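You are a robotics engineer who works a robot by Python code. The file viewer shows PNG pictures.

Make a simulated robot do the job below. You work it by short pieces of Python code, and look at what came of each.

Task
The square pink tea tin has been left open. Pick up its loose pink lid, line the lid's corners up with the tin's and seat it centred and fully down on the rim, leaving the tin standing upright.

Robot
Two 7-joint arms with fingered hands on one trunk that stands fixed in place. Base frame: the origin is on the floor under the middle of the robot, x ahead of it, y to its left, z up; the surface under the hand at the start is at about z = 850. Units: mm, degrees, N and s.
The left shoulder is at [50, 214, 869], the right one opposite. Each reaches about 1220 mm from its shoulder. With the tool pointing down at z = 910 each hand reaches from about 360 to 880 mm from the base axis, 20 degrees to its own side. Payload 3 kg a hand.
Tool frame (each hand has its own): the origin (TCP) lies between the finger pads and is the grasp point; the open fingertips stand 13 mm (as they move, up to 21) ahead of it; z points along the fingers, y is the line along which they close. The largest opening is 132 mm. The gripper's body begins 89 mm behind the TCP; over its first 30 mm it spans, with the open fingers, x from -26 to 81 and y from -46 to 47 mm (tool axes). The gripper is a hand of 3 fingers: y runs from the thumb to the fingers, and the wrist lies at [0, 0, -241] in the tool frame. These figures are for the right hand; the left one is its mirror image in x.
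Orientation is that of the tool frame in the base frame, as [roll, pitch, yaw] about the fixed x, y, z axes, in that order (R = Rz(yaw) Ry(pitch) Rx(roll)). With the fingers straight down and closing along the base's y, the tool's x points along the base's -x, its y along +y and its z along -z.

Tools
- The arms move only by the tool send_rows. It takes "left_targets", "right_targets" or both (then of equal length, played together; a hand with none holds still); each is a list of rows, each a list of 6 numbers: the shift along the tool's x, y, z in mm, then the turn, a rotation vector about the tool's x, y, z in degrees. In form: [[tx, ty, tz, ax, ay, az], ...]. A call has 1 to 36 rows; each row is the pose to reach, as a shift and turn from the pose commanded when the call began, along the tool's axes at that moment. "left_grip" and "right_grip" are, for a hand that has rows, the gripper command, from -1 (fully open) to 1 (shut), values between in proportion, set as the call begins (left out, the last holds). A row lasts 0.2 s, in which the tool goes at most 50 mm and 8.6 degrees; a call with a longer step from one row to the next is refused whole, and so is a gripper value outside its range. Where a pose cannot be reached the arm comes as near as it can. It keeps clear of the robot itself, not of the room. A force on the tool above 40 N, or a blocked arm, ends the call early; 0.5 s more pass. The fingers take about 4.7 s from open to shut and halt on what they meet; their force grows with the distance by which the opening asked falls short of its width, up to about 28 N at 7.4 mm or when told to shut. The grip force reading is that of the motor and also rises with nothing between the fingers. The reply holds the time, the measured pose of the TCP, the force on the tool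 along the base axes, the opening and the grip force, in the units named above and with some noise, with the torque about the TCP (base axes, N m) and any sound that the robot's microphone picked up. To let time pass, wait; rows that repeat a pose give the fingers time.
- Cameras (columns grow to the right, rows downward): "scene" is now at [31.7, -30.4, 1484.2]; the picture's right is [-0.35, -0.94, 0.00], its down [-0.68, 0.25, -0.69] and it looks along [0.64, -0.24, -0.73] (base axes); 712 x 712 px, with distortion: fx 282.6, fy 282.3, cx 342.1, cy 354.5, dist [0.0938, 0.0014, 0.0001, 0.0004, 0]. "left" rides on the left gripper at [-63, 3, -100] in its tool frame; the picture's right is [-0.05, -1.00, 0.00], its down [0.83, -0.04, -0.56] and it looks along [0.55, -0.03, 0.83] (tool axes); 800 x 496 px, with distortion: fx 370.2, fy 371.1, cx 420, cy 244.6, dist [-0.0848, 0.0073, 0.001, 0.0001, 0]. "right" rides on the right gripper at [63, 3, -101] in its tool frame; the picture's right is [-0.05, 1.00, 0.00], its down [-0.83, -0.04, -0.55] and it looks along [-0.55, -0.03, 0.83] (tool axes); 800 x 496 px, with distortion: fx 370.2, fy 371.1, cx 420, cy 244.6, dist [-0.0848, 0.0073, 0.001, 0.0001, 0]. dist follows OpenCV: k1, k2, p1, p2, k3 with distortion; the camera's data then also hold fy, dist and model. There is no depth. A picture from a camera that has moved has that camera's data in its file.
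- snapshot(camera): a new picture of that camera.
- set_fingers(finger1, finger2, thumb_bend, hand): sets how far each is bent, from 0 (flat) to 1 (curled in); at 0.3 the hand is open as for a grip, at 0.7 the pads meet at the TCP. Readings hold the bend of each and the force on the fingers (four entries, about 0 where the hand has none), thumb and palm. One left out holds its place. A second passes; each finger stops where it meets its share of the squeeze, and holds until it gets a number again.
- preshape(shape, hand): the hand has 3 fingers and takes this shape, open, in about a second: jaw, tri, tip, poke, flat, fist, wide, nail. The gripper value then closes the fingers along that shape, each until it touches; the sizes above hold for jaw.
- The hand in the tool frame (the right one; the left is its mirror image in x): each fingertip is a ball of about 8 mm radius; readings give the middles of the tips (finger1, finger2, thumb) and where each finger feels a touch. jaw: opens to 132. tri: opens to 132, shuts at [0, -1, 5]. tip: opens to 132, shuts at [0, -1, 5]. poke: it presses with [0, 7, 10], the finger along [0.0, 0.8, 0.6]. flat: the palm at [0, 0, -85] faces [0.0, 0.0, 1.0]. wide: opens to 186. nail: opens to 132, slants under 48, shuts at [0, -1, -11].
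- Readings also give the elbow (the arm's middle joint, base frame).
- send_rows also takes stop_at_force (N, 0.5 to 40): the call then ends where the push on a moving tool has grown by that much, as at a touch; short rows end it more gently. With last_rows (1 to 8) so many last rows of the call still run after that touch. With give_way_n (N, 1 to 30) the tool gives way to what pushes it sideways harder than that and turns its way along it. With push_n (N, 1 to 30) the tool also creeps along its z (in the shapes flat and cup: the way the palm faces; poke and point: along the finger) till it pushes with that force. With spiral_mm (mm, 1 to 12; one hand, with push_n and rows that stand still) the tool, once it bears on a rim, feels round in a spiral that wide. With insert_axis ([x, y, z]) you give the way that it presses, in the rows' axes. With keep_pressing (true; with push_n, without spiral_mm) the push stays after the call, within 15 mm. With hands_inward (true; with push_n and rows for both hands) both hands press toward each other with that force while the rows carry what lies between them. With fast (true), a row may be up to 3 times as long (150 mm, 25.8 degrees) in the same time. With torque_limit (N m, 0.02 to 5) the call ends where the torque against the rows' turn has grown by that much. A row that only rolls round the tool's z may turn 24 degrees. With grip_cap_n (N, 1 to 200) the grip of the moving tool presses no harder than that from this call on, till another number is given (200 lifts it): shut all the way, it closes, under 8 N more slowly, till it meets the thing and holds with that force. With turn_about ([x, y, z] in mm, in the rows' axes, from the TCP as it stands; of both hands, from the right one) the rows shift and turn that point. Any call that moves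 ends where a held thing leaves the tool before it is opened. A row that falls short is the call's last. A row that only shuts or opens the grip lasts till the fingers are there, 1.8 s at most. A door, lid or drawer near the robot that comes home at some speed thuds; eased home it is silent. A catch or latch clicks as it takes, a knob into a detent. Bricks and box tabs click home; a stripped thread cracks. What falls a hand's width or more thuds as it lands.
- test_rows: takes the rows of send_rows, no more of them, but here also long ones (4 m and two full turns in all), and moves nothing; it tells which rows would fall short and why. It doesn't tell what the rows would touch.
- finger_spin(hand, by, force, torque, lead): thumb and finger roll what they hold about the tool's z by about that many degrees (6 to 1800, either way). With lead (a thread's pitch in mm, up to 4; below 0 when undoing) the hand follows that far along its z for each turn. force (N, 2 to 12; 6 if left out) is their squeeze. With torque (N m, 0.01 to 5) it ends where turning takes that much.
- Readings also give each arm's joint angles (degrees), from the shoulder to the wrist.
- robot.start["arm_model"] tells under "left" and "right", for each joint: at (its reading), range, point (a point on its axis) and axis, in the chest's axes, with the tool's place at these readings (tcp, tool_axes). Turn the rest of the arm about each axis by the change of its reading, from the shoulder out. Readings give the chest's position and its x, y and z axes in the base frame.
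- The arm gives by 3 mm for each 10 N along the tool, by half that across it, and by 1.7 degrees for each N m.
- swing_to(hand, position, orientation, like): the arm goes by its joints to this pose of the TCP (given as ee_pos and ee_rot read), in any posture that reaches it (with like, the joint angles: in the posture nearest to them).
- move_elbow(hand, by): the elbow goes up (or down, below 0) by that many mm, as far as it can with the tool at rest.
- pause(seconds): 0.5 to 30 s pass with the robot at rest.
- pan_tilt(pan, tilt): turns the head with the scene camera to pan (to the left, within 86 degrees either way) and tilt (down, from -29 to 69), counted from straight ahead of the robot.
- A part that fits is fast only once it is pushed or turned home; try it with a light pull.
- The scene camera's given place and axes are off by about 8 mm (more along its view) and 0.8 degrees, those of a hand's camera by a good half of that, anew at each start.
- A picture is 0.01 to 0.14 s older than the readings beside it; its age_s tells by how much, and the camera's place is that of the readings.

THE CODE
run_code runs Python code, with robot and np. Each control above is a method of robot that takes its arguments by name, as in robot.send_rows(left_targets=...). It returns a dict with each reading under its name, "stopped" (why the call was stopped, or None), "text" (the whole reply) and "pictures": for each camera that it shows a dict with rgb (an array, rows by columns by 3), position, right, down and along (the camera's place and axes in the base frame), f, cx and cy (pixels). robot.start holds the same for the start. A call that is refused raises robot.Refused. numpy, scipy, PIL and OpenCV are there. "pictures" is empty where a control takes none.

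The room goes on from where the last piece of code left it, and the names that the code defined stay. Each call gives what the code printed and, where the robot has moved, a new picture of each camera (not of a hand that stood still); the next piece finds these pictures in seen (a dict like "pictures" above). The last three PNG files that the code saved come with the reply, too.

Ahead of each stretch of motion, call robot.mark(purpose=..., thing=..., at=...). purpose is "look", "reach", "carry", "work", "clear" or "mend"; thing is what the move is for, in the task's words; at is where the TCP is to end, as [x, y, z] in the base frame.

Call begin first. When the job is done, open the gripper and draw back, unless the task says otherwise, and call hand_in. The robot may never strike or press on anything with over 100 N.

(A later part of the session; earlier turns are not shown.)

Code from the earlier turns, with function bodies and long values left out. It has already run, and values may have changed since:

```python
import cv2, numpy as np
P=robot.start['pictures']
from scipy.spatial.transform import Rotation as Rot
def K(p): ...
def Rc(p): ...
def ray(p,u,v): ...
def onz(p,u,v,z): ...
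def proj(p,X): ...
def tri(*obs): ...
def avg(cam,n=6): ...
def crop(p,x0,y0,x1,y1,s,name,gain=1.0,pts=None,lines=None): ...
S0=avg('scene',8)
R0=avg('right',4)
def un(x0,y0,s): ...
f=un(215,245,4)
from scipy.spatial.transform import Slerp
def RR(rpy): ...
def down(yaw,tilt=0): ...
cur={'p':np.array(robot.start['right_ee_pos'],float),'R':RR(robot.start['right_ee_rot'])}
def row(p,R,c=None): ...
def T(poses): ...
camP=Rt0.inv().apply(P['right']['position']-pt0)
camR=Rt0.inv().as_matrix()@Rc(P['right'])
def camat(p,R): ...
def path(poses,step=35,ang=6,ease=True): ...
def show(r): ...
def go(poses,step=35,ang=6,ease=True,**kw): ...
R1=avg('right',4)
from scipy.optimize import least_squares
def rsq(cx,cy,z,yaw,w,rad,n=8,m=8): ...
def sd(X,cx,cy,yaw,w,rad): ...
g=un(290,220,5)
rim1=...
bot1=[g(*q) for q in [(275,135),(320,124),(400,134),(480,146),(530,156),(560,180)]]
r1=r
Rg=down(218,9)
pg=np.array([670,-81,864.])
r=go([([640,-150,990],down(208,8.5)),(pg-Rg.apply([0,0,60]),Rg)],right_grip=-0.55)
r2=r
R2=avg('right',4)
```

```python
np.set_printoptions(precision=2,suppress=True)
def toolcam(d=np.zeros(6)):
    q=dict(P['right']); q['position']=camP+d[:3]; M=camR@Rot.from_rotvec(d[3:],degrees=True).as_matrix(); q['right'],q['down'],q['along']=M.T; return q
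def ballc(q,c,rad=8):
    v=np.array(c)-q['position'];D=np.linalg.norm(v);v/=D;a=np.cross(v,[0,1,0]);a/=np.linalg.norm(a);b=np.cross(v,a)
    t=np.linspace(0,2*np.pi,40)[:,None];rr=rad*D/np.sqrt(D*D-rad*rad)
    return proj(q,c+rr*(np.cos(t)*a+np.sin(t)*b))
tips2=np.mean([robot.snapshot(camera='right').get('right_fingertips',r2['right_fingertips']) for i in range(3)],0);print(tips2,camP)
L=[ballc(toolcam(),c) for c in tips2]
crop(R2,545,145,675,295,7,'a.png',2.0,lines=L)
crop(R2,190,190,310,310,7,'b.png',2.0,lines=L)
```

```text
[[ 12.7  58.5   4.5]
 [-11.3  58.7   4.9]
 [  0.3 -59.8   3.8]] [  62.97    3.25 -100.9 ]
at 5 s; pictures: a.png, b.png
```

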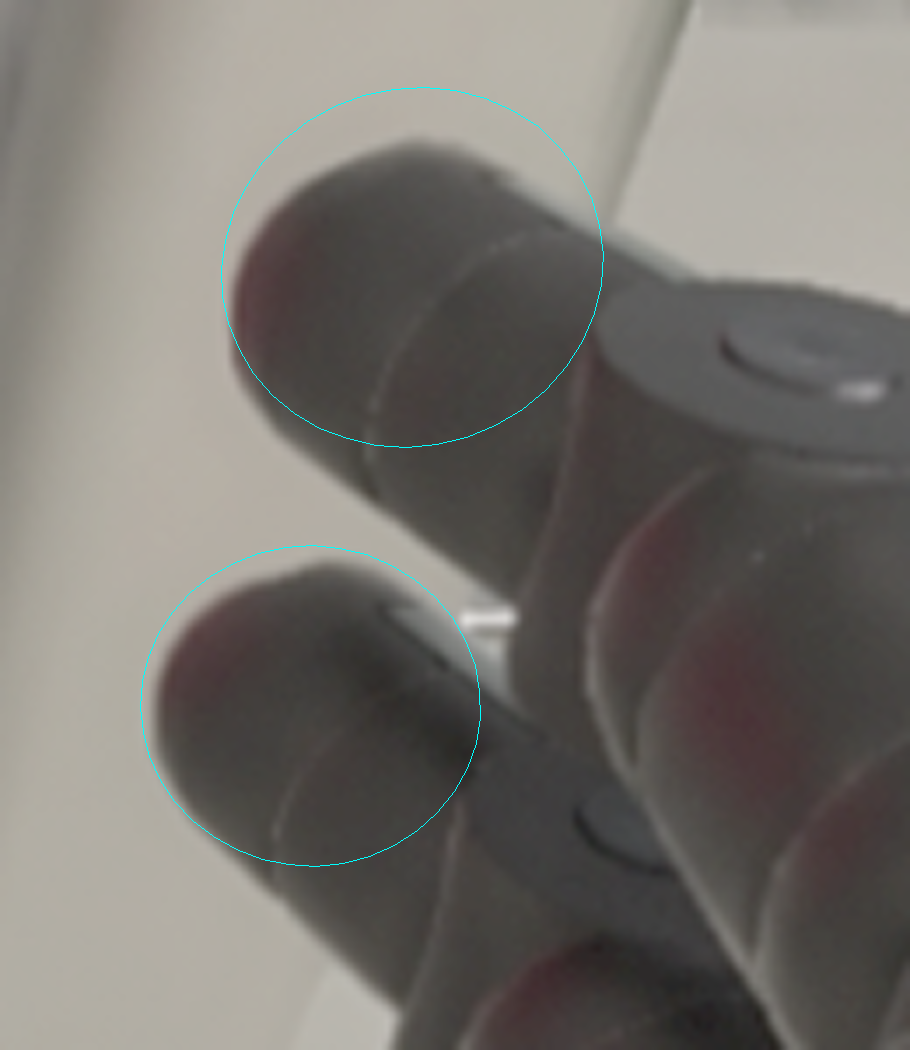

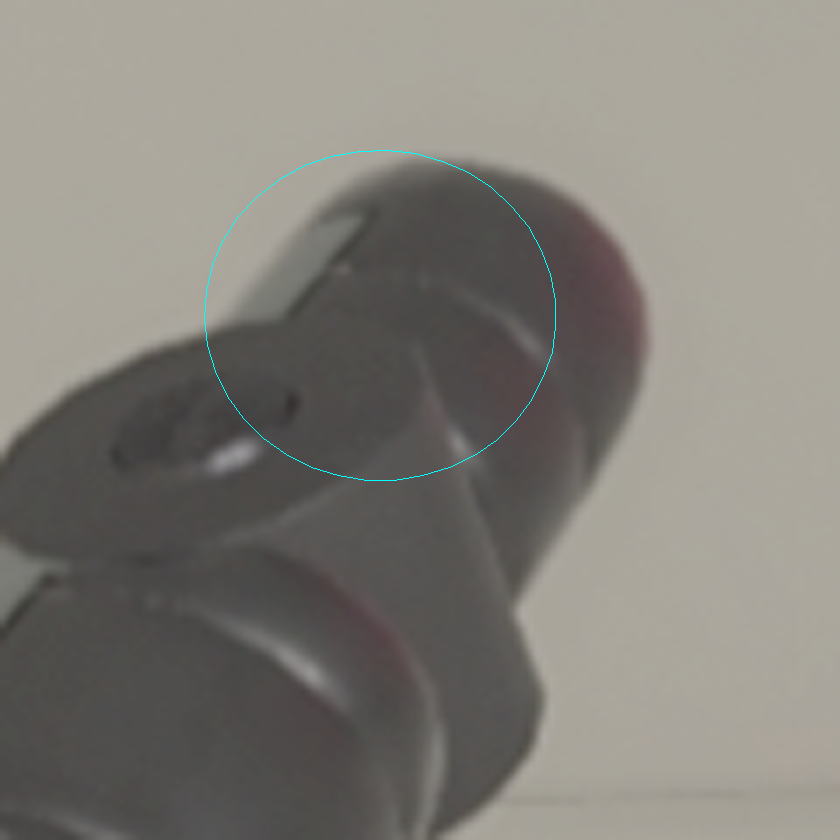

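```python
def adj(p,d):
    q=dict(p); M=Rc(p); q['position']=np.array(p['position'])+M@d[:3]; M=M@Rot.from_rotvec(d[3:],degrees=True).as_matrix(); q['right'],q['down'],q['along']=M.T; return q
def pdist(poly,pts):
    pts=np.array(pts,float);a=poly[:-1];e=poly[1:]-a
    v=pts[:,None]-a[None];t=np.clip((v*e).sum(2)/np.maximum((e*e).sum(1),1e-12),0,1);dd=v-t[...,None]*e
    D=np.linalg.norm(dd,axis=2);i=D.argmin(1);k=np.arange(len(pts))
    return D[k,i]*np.sign(e[i,0]*v[k,i,1]-e[i,1]*v[k,i,0])
TC=toolcam()
U=lambda o,l:[un(*o)(*q) for q in l]
tipobs=[(tips2[0],8,U((545,145,7),[(232,320),(245,260),(290,200),(350,160),(240,380),(280,435)])),
        (tips2[1],8,U((545,145,7),[(156,710),(175,640),(225,592),(165,775),(205,830)])),
        (tips2[2],9,U((190,190,7),[(450,158),(530,175),(600,222),(640,285),(650,340),(635,410)]))]
lidtop2=U((290,60,4),[(183,270),(205,400),(230,510),(255,615),(280,660),(330,685),(400,689),(550,683),(700,674),(770,664),(815,640),(838,595),(853,480),(870,330),(878,240)])
lidbot2=U((290,60,4),[(225,97),(270,73),(350,62),(500,51),(650,43),(750,42),(805,52),(845,85)])
gro2=U((290,60,4),[(243,280),(262,420),(288,560),(305,615),(340,645),(400,655),(550,650),(680,642),(750,630),(790,595),(805,500),(820,300),(815,215),(780,172),(700,160),(500,168),(350,180),(280,198),(250,230)])
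lidtop1=U((610,70,7),[(690,178),(730,260),(775,360),(812,445),(818,490),(795,550),(740,600),(620,680),(500,758)])
lidbot1=U((610,70,7),[(185,660),(135,575),(92,490),(95,435),(140,385),(250,305),(400,195),(500,120),(560,95),(600,105)])
gro1=U((610,70,7),[(470,735),(600,650),(720,567),(760,520),(768,470),(725,360),(680,255),(640,215),(590,215),(480,283),(350,372),(260,440)])
rimS=U((337,262,18),[(330,372),(450,370),(560,366),(652,290),(640,210),(600,160),(500,155),(350,165),(270,200),(272,300)])
lidS=U((262,325,18),[(145,450),(200,370),(300,280),(410,215),(520,258),(620,312),(700,370),(620,475),(520,565),(350,582),(230,525)])
names='lx ly lyaw lw lr lh z0 gw gr lwb tx ty tz tyaw tw tr'.split()
x0=np.r_[[670,-81,38,74,14,18,850,60,9,75,810,-395,963,-15.5,71,13],np.zeros(12)]
def res(x,parts=False):
    v=dict(zip(names,x));d=x[16:22];ds=x[22:28];globals().update({'V':v})
    lx,ly,lyaw,lw,lr,lh,z0,gw,gr,lwb,tx,ty,tz,tyaw,tw,tr=x[:16]
    a1,a2,s=adj(R1,d),adj(R2,d),adj(S0,ds);o={}
    top=rsq(lx,ly,z0+lh-1,lyaw,lw,lr);bot=rsq(lx,ly,z0+.5,lyaw,lwb,lr+(lwb-lw)/2);gro=rsq(lx,ly,z0+lh-.4,lyaw,gw,gr)
    o['t2']=pdist(proj(a2,top),lidtop2)/.7;o['b2']=pdist(proj(a2,bot),lidbot2)/.7;o['g2']=pdist(proj(a2,gro),gro2)/.7
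    o['t1']=pdist(proj(a1,top),lidtop1)/.7;o['b1']=pdist(proj(a1,bot),lidbot1)/.7;o['g1']=pdist(proj(a1,gro),gro1)/.7
    o['ls']=pdist(proj(s,top),lidS)/.7
    rim=rsq(tx,ty,tz,tyaw,tw,tr)
    o['r1']=pdist(proj(a1,rim),rim1)/.7;o['rs']=pdist(proj(s,rim),rimS)/.7
    o['tb']=pdist(proj(a1,rsq(tx,ty,z0+.5,tyaw,tw+2,tr+1)),bot1)/1.
    tc=adj(TC,d)
    o['tips']=np.concatenate([pdist(ballc(tc,c,rad),pp)/3.5 for c,rad,pp in tipobs])
    o['pr']=np.r_[d[:3]/3,d[3:]/.3,ds[:3]/6,ds[3:]/.5,(lwb-lw-.7)/.7,(z0-850)/4]
    return o if parts else np.concatenate(list(o.values()))
s=least_squares(res,x0,loss='soft_l1');cov=np.linalg.inv(s.jac.T@s.jac);sg=np.sqrt(np.diag(cov))
for n,a,b in zip(names,s.x,sg):print(n,round(a,2),round(b,2))
print(s.x[16:22],sg[16:22],s.x[22:]);print({k:round(float(np.sqrt((v**2).mean())),2) for k,v in res(s.x,True).items()})
X1=s.x.copy()
```

```text
lx 668.8 0.87
ly -81.05 0.79
lyaw 38.06 0.3
lw 75.81 0.57
lr 13.04 0.6
lh 17.19 0.82
z0 847.96 1.54
gw 63.9 0.48
gr 11.79 0.54
lwb 77.64 0.82
tx 810.41 2.36
ty -398.24 0.91
tz 962.05 1.34
tyaw -15.91 0.91
tw 72.47 0.79
tr 14.64 1.41
[-2.18 -1.03 -3.71  0.09  0.01  0.02] [0.44 0.65 0.98 0.19 0.13 0.13] [ 0.32  0.83 -5.21 -0.1   0.11  0.32]
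{'t2': 0.6, 'b2': 0.59, 'g2': 0.62, 't1': 0.83, 'b1': 0.53, 'g1': 0.54, 'ls': 0.38, 'r1': 0.43, 'rs': 0.4, 'tb': 0.34, 'tips': 0.23, 'pr': 0.68}
at 5 s; pictures: none, as the robot has not moved
```

```python
Rg=down(218.1,9)
pg=np.array([668.8,-81.0,859.0])-Rg.apply([0,0,4.3])
print(pg)
robot.mark(purpose='reach',thing='pink lid',at=pg.tolist())
r=go([(pg,Rg)],step=6,ease=False,stop_at_force=3);r3=r
R3=avg('right',4)
d=X1[16:22]
crop(R3,220,90,680,400,2,'a.png',1.5,lines=[proj(adj(R3,d),rsq(V['lx'],V['ly'],V['z0']+V['lh']-1,V['lyaw'],V['lw'],V['lr'])),proj(adj(R3,d),rsq(V['lx'],V['ly'],V['z0']+.5,V['lyaw'],V['lwb'],V['lr']))])
```

```text
[668.27 -81.42 863.25]
stopped: None
t: 7.7
right_ee_pos: [669.2, -81.2, 865.4]
right_ee_rot: [-179.9, 8.8, -142.2]
right_force: [-0.6, 0.6, 0.6]
right_moment: [-0.01, -0.02, 0.0]
right_width: 99.7
right_grasp_force: 0.1
right_shape: jaw
right_bend: [0.39, 0.39, 0.4]
right_finger forces: [0.1, 0.1, 0.0, 0.1, 0.0, 0.0]
right_fingertips: [[12.7, 58.5, 4.5], [-11.3, 58.7, 4.9], [0.3, -59.8, 3.8]]
right_joint angles: [-6.8, 12.6, -3.3, 21.4, 12.1, 16.3, -124.1]
right_elbow: [443.9, -133.9, 1311.2]
right joints allow a turn about the tool's z of: [300.0, -60.0]
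at 8 s; pictures: scene, right, a.png
```

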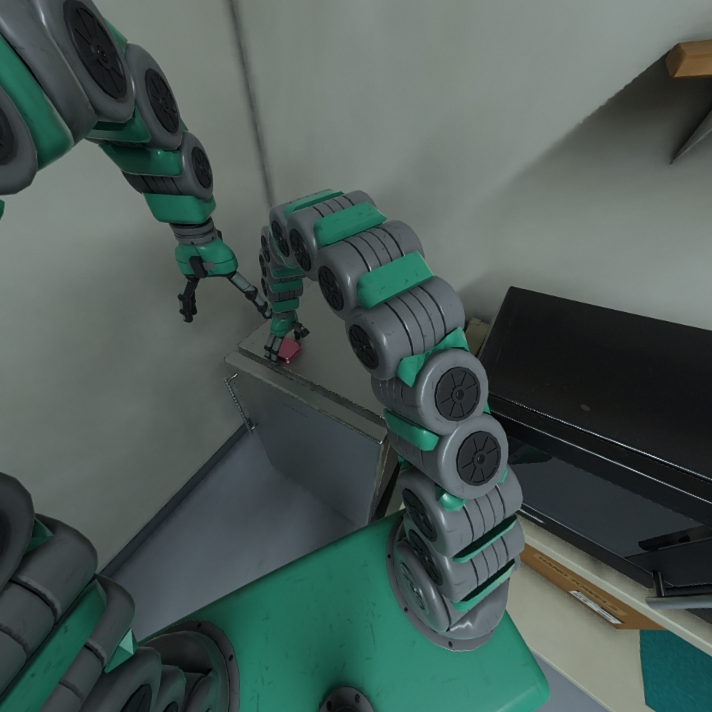

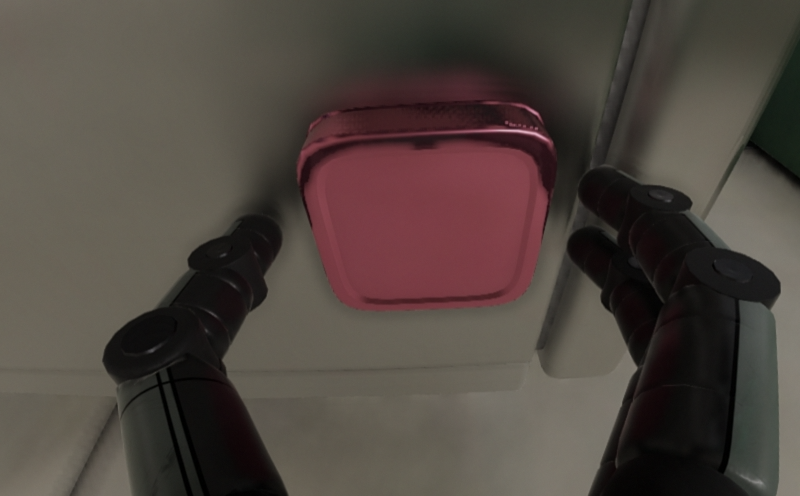

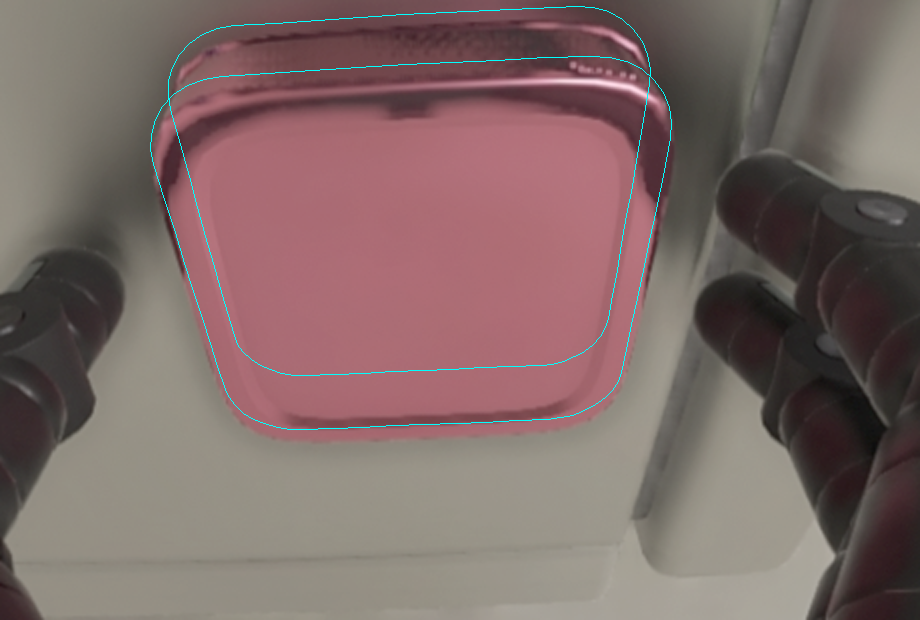

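```python
crop(R3,285,85,575,325,4,'a.png',1.3)
for q,rr in [(R1,r1),(R2,r2),(R3,r3)]:
    c=camat(rr['right_ee_pos'],RR(rr['right_ee_rot']));print(q['position'],c['position'],q['along']*100,c['along']*100)
for i in range(4):
    a=robot.snapshot(camera='right');print(a.get('right_ee_pos'),a.get('right_ee_rot'),a['pictures']['right']['position'],a.get('right_force'))
print(a['text'])
```

```text
[ 512.6 -306.8 1171.2] [ 511.48 -305.68 1171.39] [ 63.57  -6.12 -76.95] [ 63.57  -6.36 -76.92]
[ 598.  -131.8 1014.2] [ 597.96 -131.64 1015.11] [ 55.04  39.19 -73.72] [ 55.06  39.16 -73.71]
[ 606.6 -125.8  956.7] [ 605.73 -126.1   955.47] [ 55.13  39.1  -73.7 ] [ 55.25  39.13 -73.59]
None None [ 606.6 -125.8  956.7] None
None None [ 606.6 -125.8  956.7] None
None None [ 606.6 -125.8  956.7] None
None None [ 606.6 -125.8  956.7] None
taken
at 8 s; pictures: a.png
```

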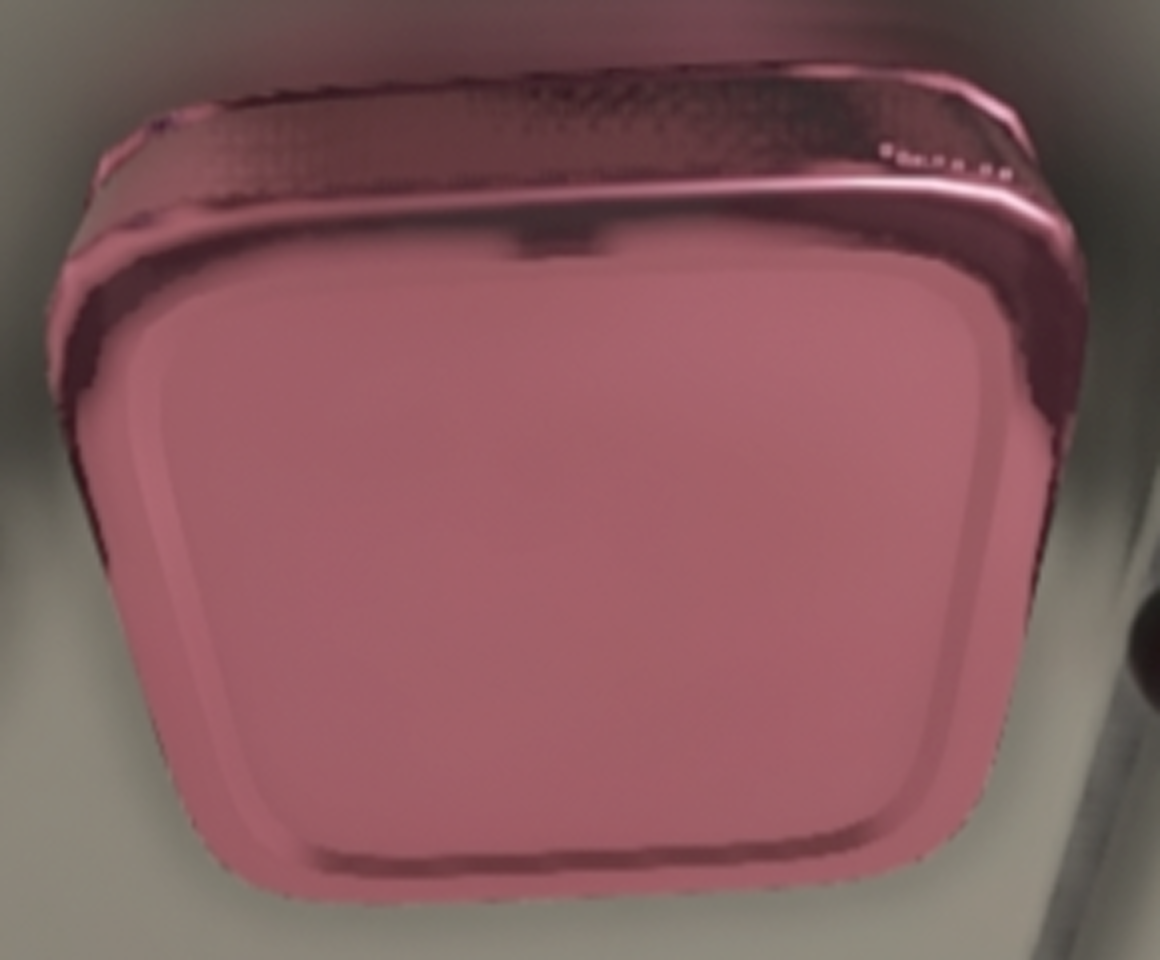

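```python
# better nominal camera mount: mean over all readings
PR=[(P['right'],robot.start),(R1,r1),(R2,r2),(R3,r3)]
print([RR(b['right_ee_rot']).inv().apply(a['position']-np.array(b['right_ee_pos'])) for a,b in PR])
def blend(q,rr):
    c=camat(rr['right_ee_pos'],RR(rr['right_ee_rot']));o=dict(q)
    o['position']=(q['position']+c['position'])/2
    M=Rot.from_matrix([Rc(q),Rc(c)]).mean().as_matrix();o['right'],o['down'],o['along']=M.T;return o
B1,B2,B3=blend(R1,r1),blend(R2,r2),blend(R3,r3)
o3=(285,85,4)
lidtop3=U(o3,[(52,390),(80,490),(125,625),(165,750),(195,830),(230,875),(290,899),(380,906),(550,901),(750,891),(860,880),(930,855),(975,812),(1000,730),(1035,590),(1070,440)])
lidbot3=U(o3,[(100,158),(150,118),(230,98),(400,81),(600,69),(800,61),(900,62),(965,77),(1015,112)])
gro3=U(o3,[(145,400),(175,530),(225,700),(262,810),(310,855),(400,866),(600,859),(780,849),(860,832),(915,790),(945,690),(975,510),(992,370),(975,305),(900,262),(760,256),(450,271),(290,285),(190,310)])
def res2(x,parts=False):
    d=x[16:22];ds=x[22:28];e=x[28:].reshape(3,6)
    lx,ly,lyaw,lw,lr,lh,z0,gw,gr,lwb,tx,ty,tz,tyaw,tw,tr=x[:16]
    a1,a2,a3,s=adj(B1,d+e[0]),adj(B2,d+e[1]),adj(B3,d+e[2]),adj(S0,ds);o={}
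    top=rsq(lx,ly,z0+lh-1,lyaw,lw,lr);bot=rsq(lx,ly,z0+.5,lyaw,lwb,lr+(lwb-lw)/2);gro=rsq(lx,ly,z0+lh-.4,lyaw,gw,gr)
    for n,a,t,b,g in [('1',a1,lidtop1,lidbot1,gro1),('2',a2,lidtop2,lidbot2,gro2),('3',a3,lidtop3,lidbot3,gro3)]:
        o['t'+n]=pdist(proj(a,top),t)/.7;o['b'+n]=pdist(proj(a,bot),b)/.7;o['g'+n]=pdist(proj(a,gro),g)/.9
    o['ls']=pdist(proj(s,top),lidS)/.7
    rim=rsq(tx,ty,tz,tyaw,tw,tr)
    o['r1']=pdist(proj(a1,rim),rim1)/.7;o['rs']=pdist(proj(s,rim),rimS)/.7
    o['tb']=pdist(proj(a1,rsq(tx,ty,z0+.5,tyaw,tw+2,tr+1)),bot1)/1.
    tc=adj(TC,d)
    o['tips']=np.concatenate([pdist(ballc(tc,c,rad),pp)/4.5 for c,rad,pp in tipobs])
    o['pr']=np.r_[d[:3]/3,d[3:]/.3,ds[:3]/6,ds[3:]/.5,(lwb-lw-.7)/.7,(z0-850)/4,(e[:,:3]/.55).ravel(),(e[:,3:]/.08).ravel()]
    return o if parts else np.concatenate(list(o.values()))
s=least_squares(res2,np.r_[X1,np.zeros(18)]);cov=np.linalg.inv(s.jac.T@s.jac);sg=np.sqrt(np.diag(cov))
for n,a,b in zip(names,s.x,sg):print(n,round(a,2),round(b,2))
print(s.x[16:22],sg[16:22],s.x[22:28],s.x[28:].reshape(3,6));print({k:round(float(np.sqrt((v**2).mean())),2) for k,v in res2(s.x,True).items()})
X2=s.x.copy();V=dict(zip(names,X2))
a3=adj(B3,X2[16:22]+X2[40:46]);tc=adj(TC,X2[16:22])
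w2t=lambda X:tc['position']+Rc(tc)@(Rc(a3).T@(np.array(X)-a3['position']))
print('lid centre bottom/top in tool',w2t([V['lx'],V['ly'],V['z0']]),w2t([V['lx'],V['ly'],V['z0']+V['lh']]))
```

```text
[array([  62.97,    3.25, -100.9 ]), array([  61.82,    2.19, -100.59]), array([  63.18,    3.1 , -100.01]), array([  61.93,    2.95, -101.98])]
lx 668.64 0.94
ly -80.51 0.9
lyaw 37.87 0.24
lw 75.91 0.44
lr 13.45 0.36
lh 16.94 0.49
z0 849.06 1.34
gw 63.24 0.38
gr 11.55 0.41
lwb 77.81 0.58
tx 807.85 2.12
ty -397.26 1.13
tz 962.67 1.28
tyaw -16.0 0.86
tw 71.9 0.69
tr 14.62 1.31
[-2.21 -0.74 -3.33  0.26  0.08  0.17] [0.57 0.67 1.11 0.14 0.16 0.16] [-0.04  0.58 -4.79 -0.14  0.09  0.52] [[ 0.19  0.2   0.17 -0.03 -0.    0.01]
 [ 0.1   0.52 -0.11 -0.01  0.01 -0.  ]
 [-0.09 -0.76 -0.1   0.05  0.01  0.01]]
{'t1': 0.8, 'b1': 0.53, 'g1': 0.54, 't2': 0.69, 'b2': 0.63, 'g2': 0.66, 't3': 0.9, 'b3': 0.81, 'g3': 0.87, 'ls': 0.38, 'r1': 0.47, 'rs': 0.4, 'tb': 0.3, 'tips': 0.25, 'pr': 0.61}
lid centre bottom/top in tool [ 2.15  1.07 16.23] [-0.41  1.04 -0.52]
at 8 s; pictures: none, as the robot has not moved
```

```python
pg2=cur['p']+[-0.3,0.4,-1.8]
robot.mark(purpose='reach',thing='pink lid',at=pg2.tolist())
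rw=row(pg2,cur['R'])
r=robot.send_rows(right_targets=[rw]*7,right_grip=1,grip_cap_n=18);show(r);cur['p']=pg2;r4=r
R4=avg('right',4)
crop(R4,245,85,615,325,3,'a.png',1.3)
```

```text
stopped: None
t: 9.5
right_ee_pos: [666.3, -77.1, 864.1]
right_ee_rot: [179.9, 8.8, -142.2]
right_force: [-4.5, 6.2, 2.1]
right_mean force: [-1.76, 1.73, 1.3]
right_moment: [0.07, 0.11, -0.05]
right_width: 81.2
right_grasp_force: 17.6
right_shape: jaw
right_bend: [0.43, 0.47, 0.46]
right_finger forces: [8.4, 11.0, 0.1, 0.0, 12.1, 0.0]
right_fingertips: [[12.0, 53.0, 5.3], [-11.9, 46.1, 5.3], [0.0, -45.7, 4.0]]
right_touch: [[12.4, 54.8, 13.9], [-11.2, 41.3, 5.5], [0.2, -41.0, 4.9]]
right_joint angles: [-7.0, 12.6, -3.3, 21.5, 12.3, 16.3, -123.9]
right_elbow: [445.6, -133.3, 1311.2]
right joints allow a turn about the tool's z of: [300.0, -60.0]
at 9 s; pictures: scene, right, a.png
```

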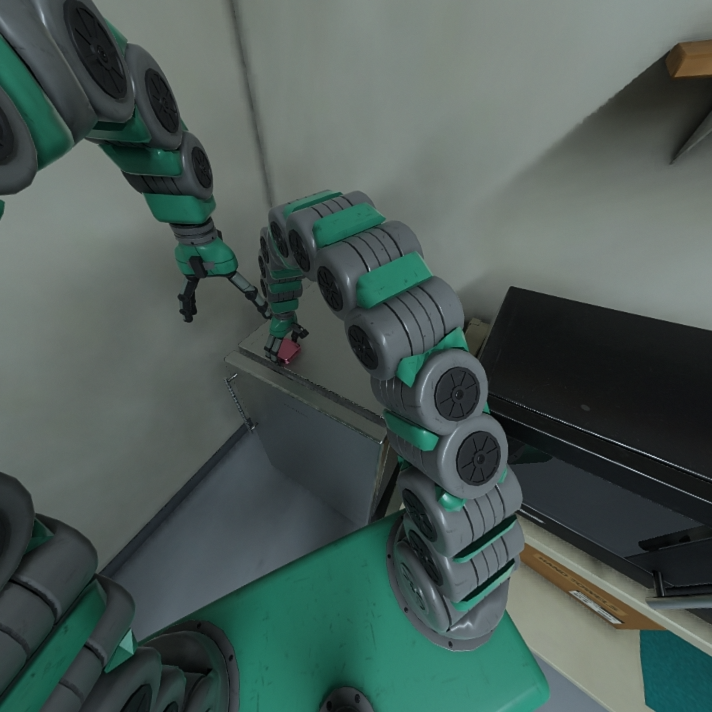

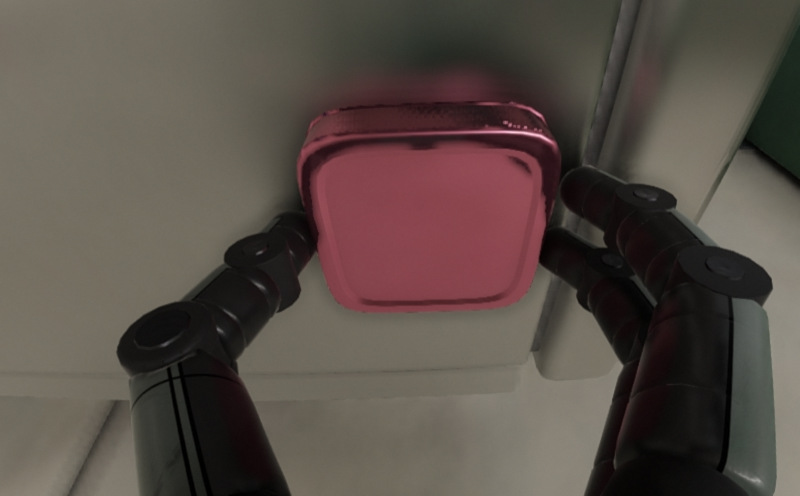

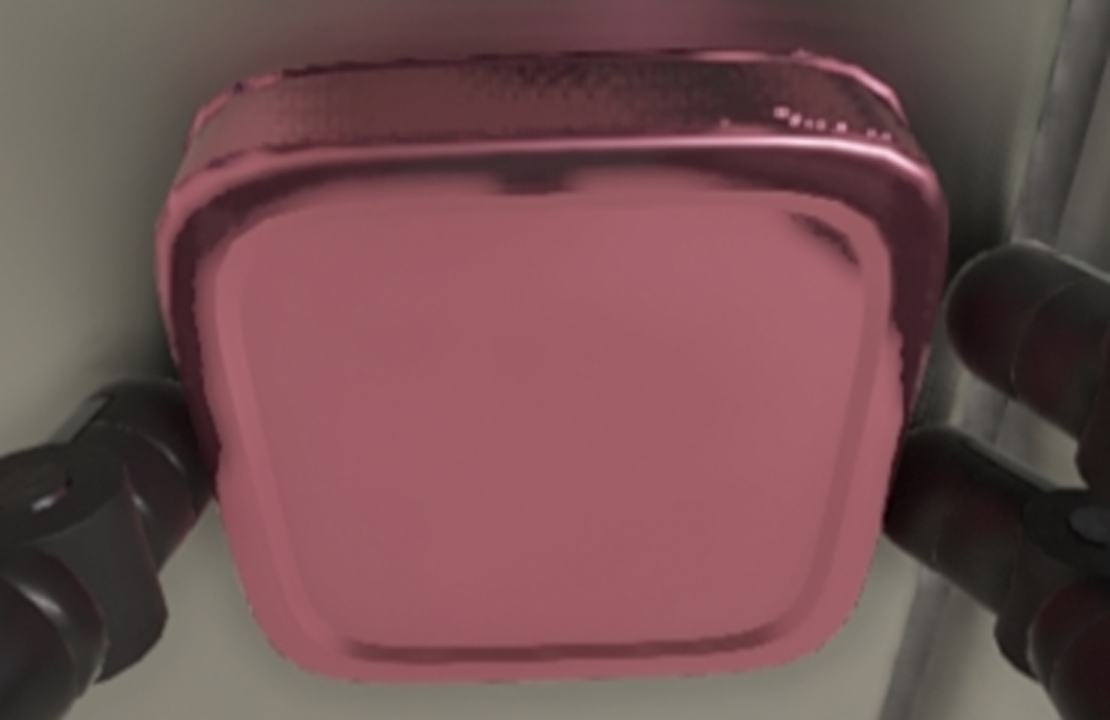

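```python
p5=cur['p']+[0,0,3.5]
robot.mark(purpose='mend',thing='pink lid',at=p5.tolist())
r=robot.send_rows(right_targets=[row(cur['p']+[0,0,z],cur['R']) for z in [1.2,2.4,3.5,3.5,3.5]]);show(r);cur['p']=p5;r5=r
R5=avg('right',4)
crop(R5,245,85,615,325,3,'a.png',1.3)
```

```text
stopped: None
t: 10.5
right_ee_pos: [667.5, -77.7, 865.7]
right_ee_rot: [-180.0, 8.8, -142.3]
right_force: [-5.5, 7.0, -2.5]
right_mean force: [-5.6, 6.61, -2.65]
right_moment: [0.0, -0.07, -0.11]
right_width: 80.6
right_grasp_force: 18.5
right_shape: jaw
right_bend: [0.43, 0.47, 0.47]
right_finger forces: [8.6, 11.5, 0.0, 0.1, 11.5, 0.0]
right_fingertips: [[12.3, 51.5, 5.6], [-12.3, 47.2, 5.4], [0.0, -45.7, 4.0]]
right_touch: [[12.7, 55.1, 14.2], [-11.1, 40.3, 4.9], [0.2, -40.2, 4.1]]
right_joint angles: [-7.0, 12.6, -3.4, 21.5, 12.3, 16.2, -123.7]
right_elbow: [442.1, -131.2, 1311.4]
right joints allow a turn about the tool's z of: [300.0, -60.0]
at 11 s; pictures: scene, a.png
```

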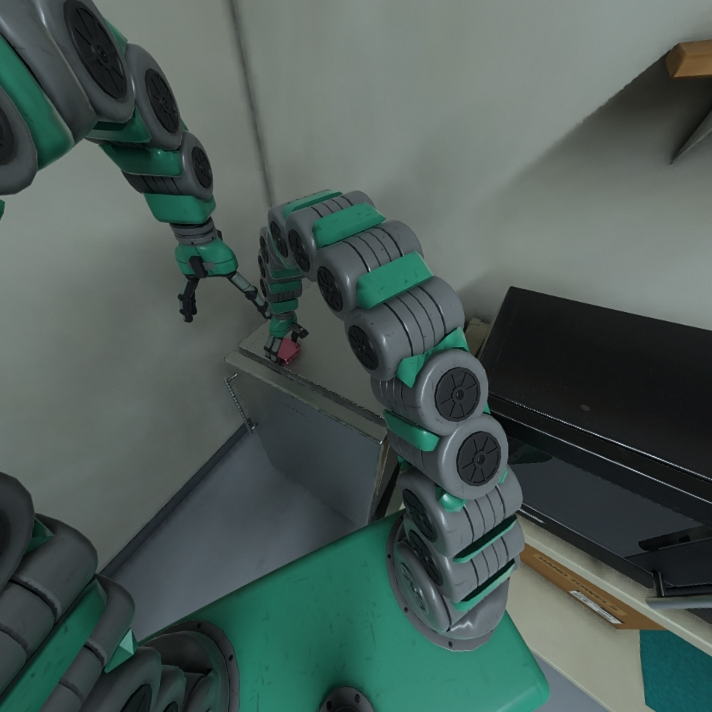

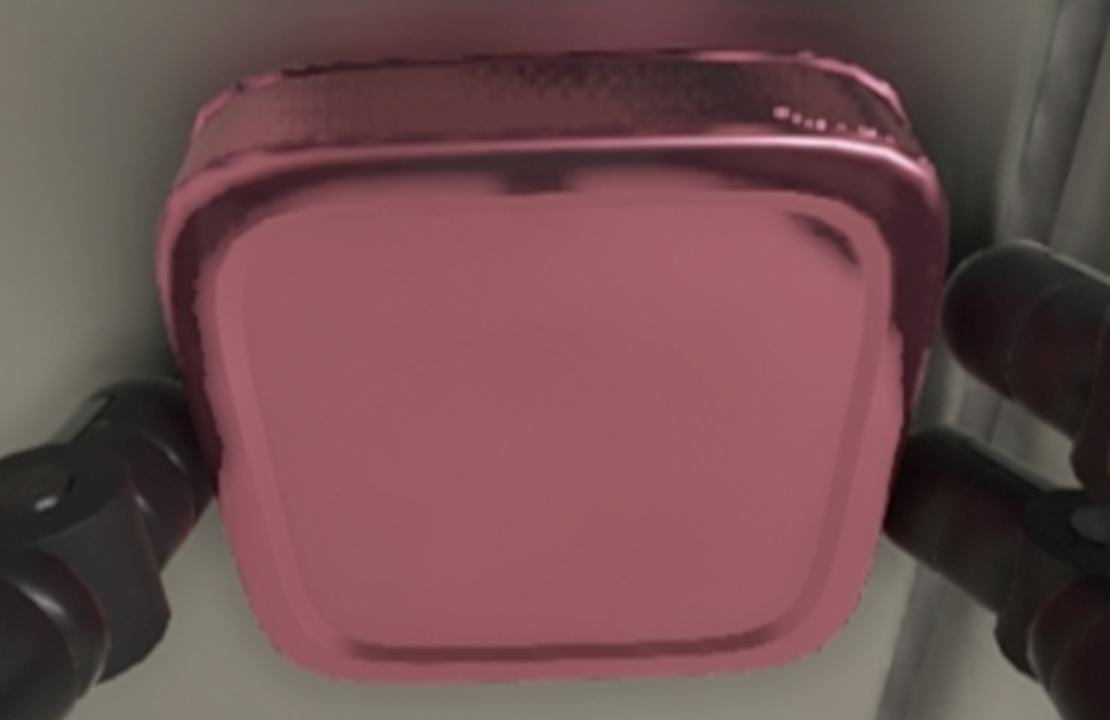

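```python
p6=cur['p']+[-1,1.3,15]
robot.mark(purpose='carry',thing='pink lid',at=p6.tolist())
r=go([(p6,cur['R'])],step=4);r6=r
R6=avg('right',4)
crop(R6,245,85,615,325,3,'a.png',1.3)
```

```text
stopped: None
t: 11.9
right_ee_pos: [667.6, -78.4, 881.5]
right_ee_rot: [-179.9, 8.9, -142.2]
right_force: [0.1, -0.9, -1.0]
right_moment: [0.05, 0.02, -0.01]
right_width: 75.9
right_grasp_force: 18.1
right_shape: jaw
right_bend: [0.47, 0.48, 0.47]
right_finger forces: [6.1, 11.1, 0.1, 0.0, 17.0, 0.0]
right_fingertips: [[12.0, 46.2, 5.9], [-11.9, 45.1, 5.6], [-0.2, -47.6, 3.8]]
right_touch: [[12.1, 39.8, 6.6], [-11.5, 40.1, 5.2], [-0.5, -42.0, 4.5]]
right_joint angles: [-6.9, 12.2, -3.4, 21.2, 12.0, 17.0, -123.5]
right_elbow: [439.1, -134.4, 1320.9]
right joints allow a turn about the tool's z of: [300.0, -60.0]
at 12 s; pictures: scene, right, a.png
```

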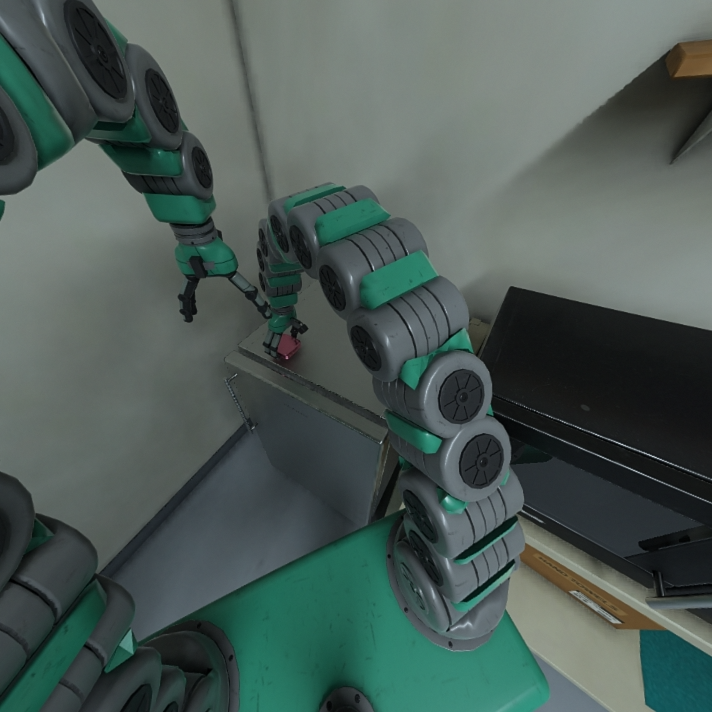

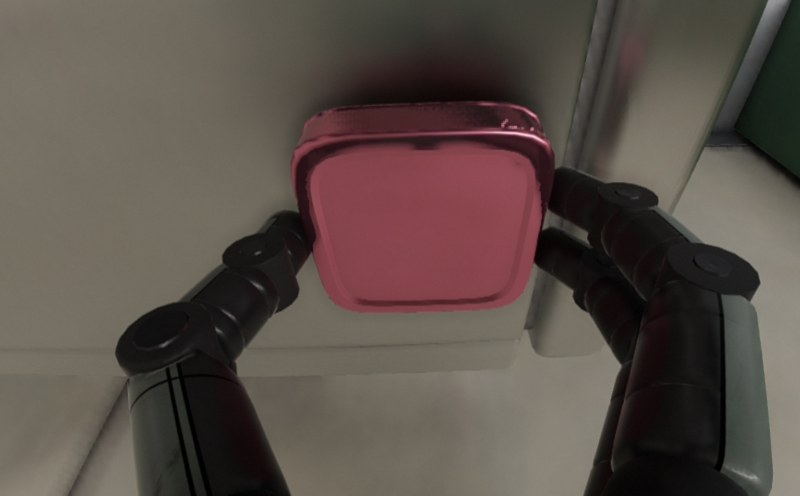

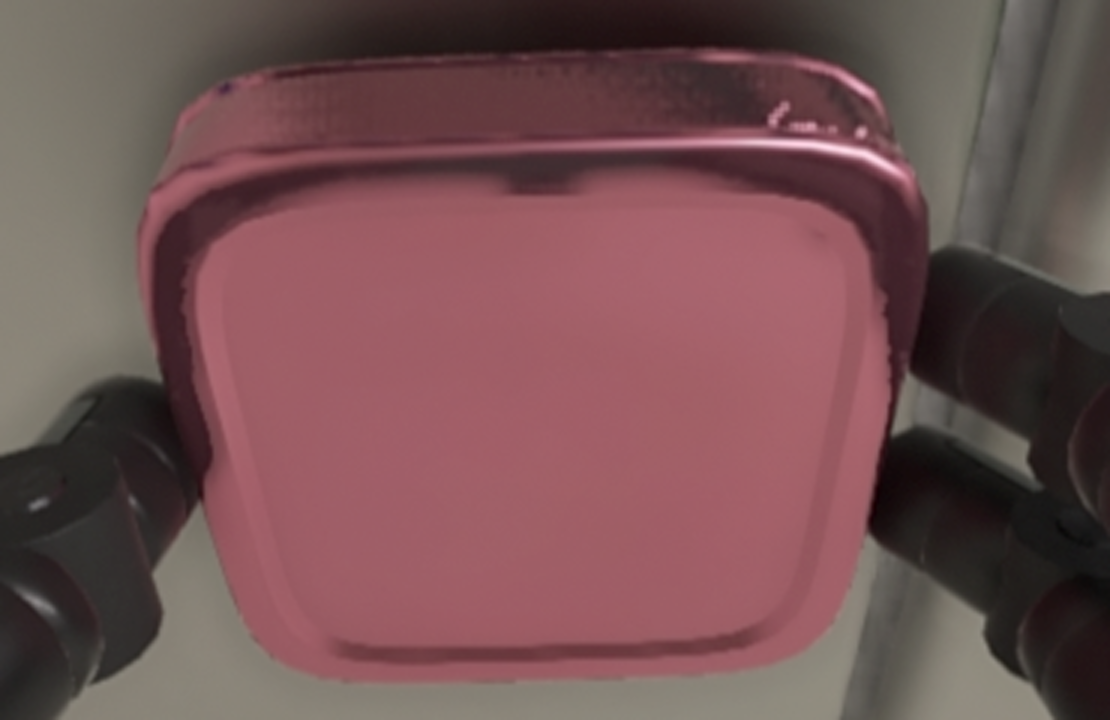

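```python
from scipy.ndimage import map_coordinates, gaussian_filter, gaussian_filter1d
from scipy.spatial import ConvexHull
def resample(poly,ds):
    s=np.r_[0,np.cumsum(np.linalg.norm(np.diff(poly,axis=0),axis=1))];u=np.arange(0,s[-1],ds)
    f=lambda u:np.c_[np.interp(u%s[-1],s,poly[:,0]),np.interp(u%s[-1],s,poly[:,1])]
    t=f(u+2)-f(u-2);t/=np.linalg.norm(t,axis=1)[:,None];n=np.c_[t[:,1],-t[:,0]];p=f(u)
    n*=np.sign(((p-p.mean(0))*n).sum(1))[:,None];return p,n
def lidpts(c,R,V,sh=None):
    lw,lr,lh,lwb=sh if sh is not None else (V['lw'],V['lr'],V['lh'],V['lwb'])
    return R.apply(np.r_[rsq(0,0,lh-1,0,lw,lr),rsq(0,0,.5,0,lwb,lr+(lwb-lw)/2)])+c
def hull(p,X):
    c=(X-p['position'])@Rc(p);h=ConvexHull(c[:,:2]/c[:,2:]).vertices;h=np.r_[h,h[0]]
    Y=np.concatenate([np.linspace(X[a],X[b],max(1,int(np.linalg.norm(X[a]-X[b])/5)),endpoint=False) for a,b in zip(h[:-1],h[1:])]+[X[h[:1]]])
    return proj(p,Y)
def siledge(p,poly,w=10,ds=6):
    im=p['rgb'].astype(float);red=gaussian_filter((im[...,0]-im[...,1])/(im[...,0]+im[...,1]+20),.6)
    ps,ns=resample(poly,ds);t=np.arange(-w,w+.01,.25);out=[]
    for a,n in zip(ps,ns):
        q=a+t[:,None]*n;v=map_coordinates(red,[q[:,1],q[:,0]],order=1);g=-gaussian_filter1d(v,3,order=1);i=g.argmax()
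        if g[i]>0.006 and 2<i<len(t)-3: out.append(q[i])
    return np.array(out)
Rw2t=Rot.from_matrix(Rc(tc)@Rc(a3).T)
c3=w2t([V['lx'],V['ly'],V['z0']]);Rl3=Rw2t*Rot.from_euler('z',V['lyaw'],degrees=True)
def fitlid(pic,c0,R0_,sh=None):
    x=np.zeros(6)
    for w in [10,4]:
        F=lambda x:hull(tc,lidpts(c0+x[:3],Rot.from_rotvec(x[3:],degrees=True)*R0_,V,sh))
        E=siledge(pic,F(x),w)
        s=least_squares(lambda x:pdist(F(x),E),x,loss='soft_l1',f_scale=.7,diff_step=None);x=s.x
    return x,E,np.sqrt((s.fun**2).mean())
for pic in [R3,R4,R6]:
    x,E,rms=fitlid(pic,c3,Rl3);print(x,len(E),rms)
crop(R6,245,85,615,325,3,'a.png',1.3,pts=E,lines=[hull(tc,lidpts(c3+x[:3],Rot.from_rotvec(x[3:],degrees=True)*Rl3,V))])
print(c3,Rl3.apply([0,0,1]))
```

```text
[ 0.01 -0.08 -0.08  0.38  0.05  0.19] 111 0.7318647204169958
[ 0.49  0.05 -2.04  0.76  0.37  1.37] 110 0.7500647548363846
[ 0.39 -1.69 -1.71  0.38  0.04  1.22] 128 1.04519265537776
[ 2.15  1.07 16.23] [-0.15 -0.   -0.99]
at 12 s; pictures: a.png
```

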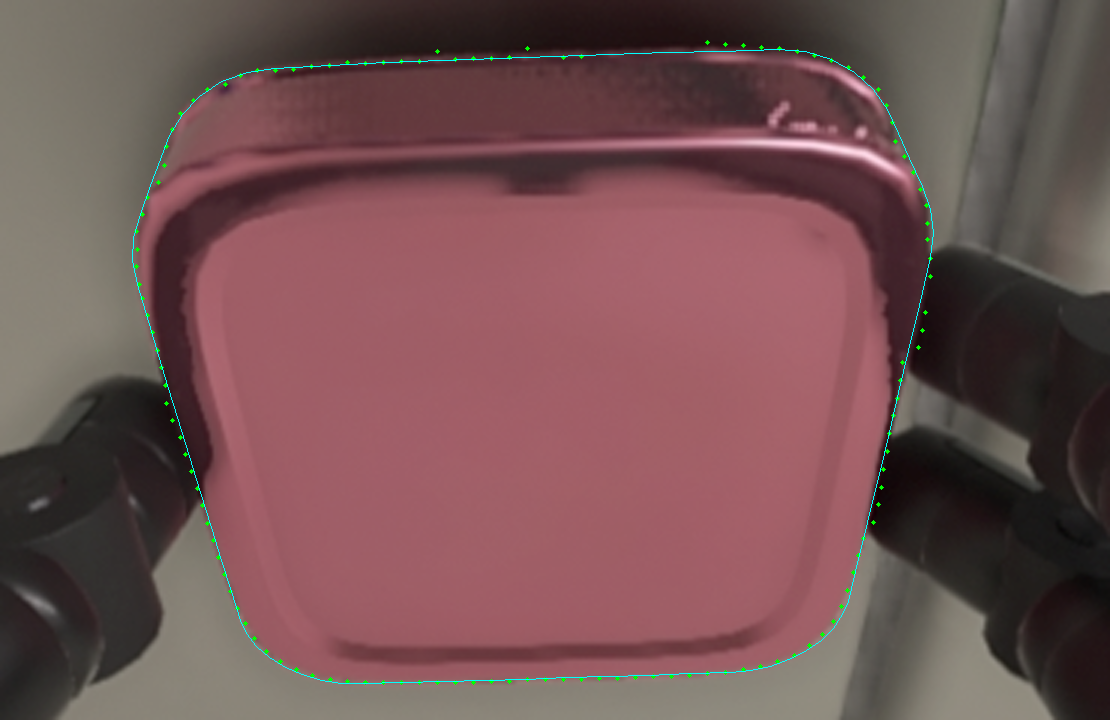

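```python
cL=c3+[0.4,-1.62,-1.65];RL=Rot.from_rotvec([0,0,1.1],degrees=True)*Rl3
def toolfor(c,yaw):
    R=Rot.from_euler('z',yaw,degrees=True)*RL.inv();return np.array(c,float)-R.apply(cL),R
tin=np.array([V['tx'],V['ty'],V['tz']]);ty=V['tyaw']
fw=np.array([np.cos(np.radians(ty)),np.sin(np.radians(ty)),0]);lf=np.array([-fw[1],fw[0],0])
pv,Rv=toolfor(tin-18*fw+92*lf+[0,0,42],ty+3);print(pv,Rv.as_euler('xyz',degrees=True))
q=proj(adj(camat(pv,Rv),X2[16:22]),rsq(*tin,ty,72,13,n=1,m=1));print(q.round())
way=[([682,-108,950],down(211,9)),([745,-210,1010],down(188,9)),(pv,Rv)]
print(T(path(way)+[toolfor(tin+[0,0,20],ty),toolfor(tin-[0,0,20],ty)]))
```

```text
[ 816.35 -303.33 1019.47] [-179.71    8.7   168.12]
[[211. 241.]
 [293. 242.]
 [312. 223.]
 [295. 142.]
 [258. 114.]
 [155. 116.]
 [141. 144.]
 [180. 223.]
 [211. 241.]]
every row is in reach
at 12 s; pictures: scene
```

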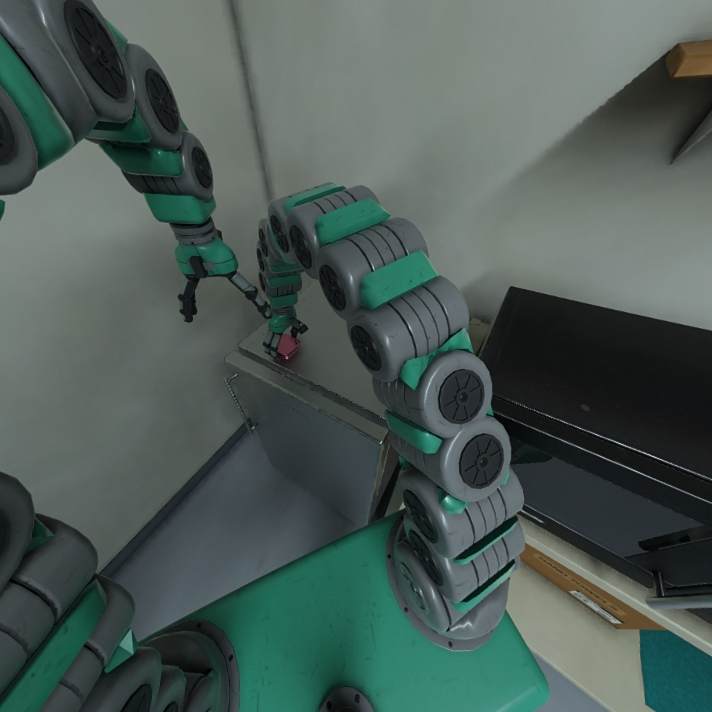

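```python
pv,Rv=toolfor(tin-8*fw+98*lf+[0,0,45],ty+3)
robot.mark(purpose='carry',thing='pink lid',at=toolfor(tin,ty)[0].tolist())
r=go([([682,-108,950],down(211,9)),([750,-205,1012],down(188,9)),(pv,Rv)]);r7=r;print(pv,Rv.as_euler('xyz',degrees=True))
R7=avg('right',4);B7=blend(R7,r7);cmd7=(pv,Rv)
crop(R7,110,20,350,270,4,'a.png',1.3)
crop(R7,110,20,350,270,4,'b.png',1.3,lines=[proj(adj(B7,X2[16:22]),rsq(*tin,ty,72,13))])
print(fitlid(R7,c3,Rl3)[0])
```

```text
stopped: stopped in row 12 (right hand): the arm was blocked; the commanded pose is now the measured one
t: 15.4
right_ee_pos: [811.2, -277.0, 1027.7]
right_ee_rot: [-180.0, 8.7, 171.9]
right_force: [-1.1, 0.7, -0.5]
right_moment: [-0.09, -0.02, 0.0]
right_width: 75.9
right_grasp_force: 18.1
right_shape: jaw
right_bend: [0.47, 0.48, 0.47]
right_finger forces: [6.0, 11.2, 0.1, 0.1, 17.1, 0.1]
right_fingertips: [[12.0, 46.2, 5.9], [-11.9, 45.1, 5.6], [-0.2, -47.6, 3.8]]
right_touch: [[12.4, 39.5, 5.9], [-11.2, 40.5, 4.8], [-0.1, -41.3, 4.6]]
right_joint angles: [5.8, 19.2, -0.8, 3.9, 0.3, 32.7, -86.4]
right_elbow: [519.4, -252.5, 1300.8]
right joints allow a turn about the tool's z of: [270.0, -90.0]
the right upper arm leant on something, up to 51 N
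hardest press of base, trunk or arm so far: 33 N
stops so far: 1
stopped in row 12 (right hand): the arm was blocked; the commanded pose is now the measured one
[ 827.61 -300.31 1022.47] [-179.71    8.7   168.12]
[ 0.35 -1.8  -1.55  0.25 -0.4   1.4 ]
at 15 s; hardest press of base, trunk or arm so far: 33 N; pictures: scene, right, a.png, b.png
```

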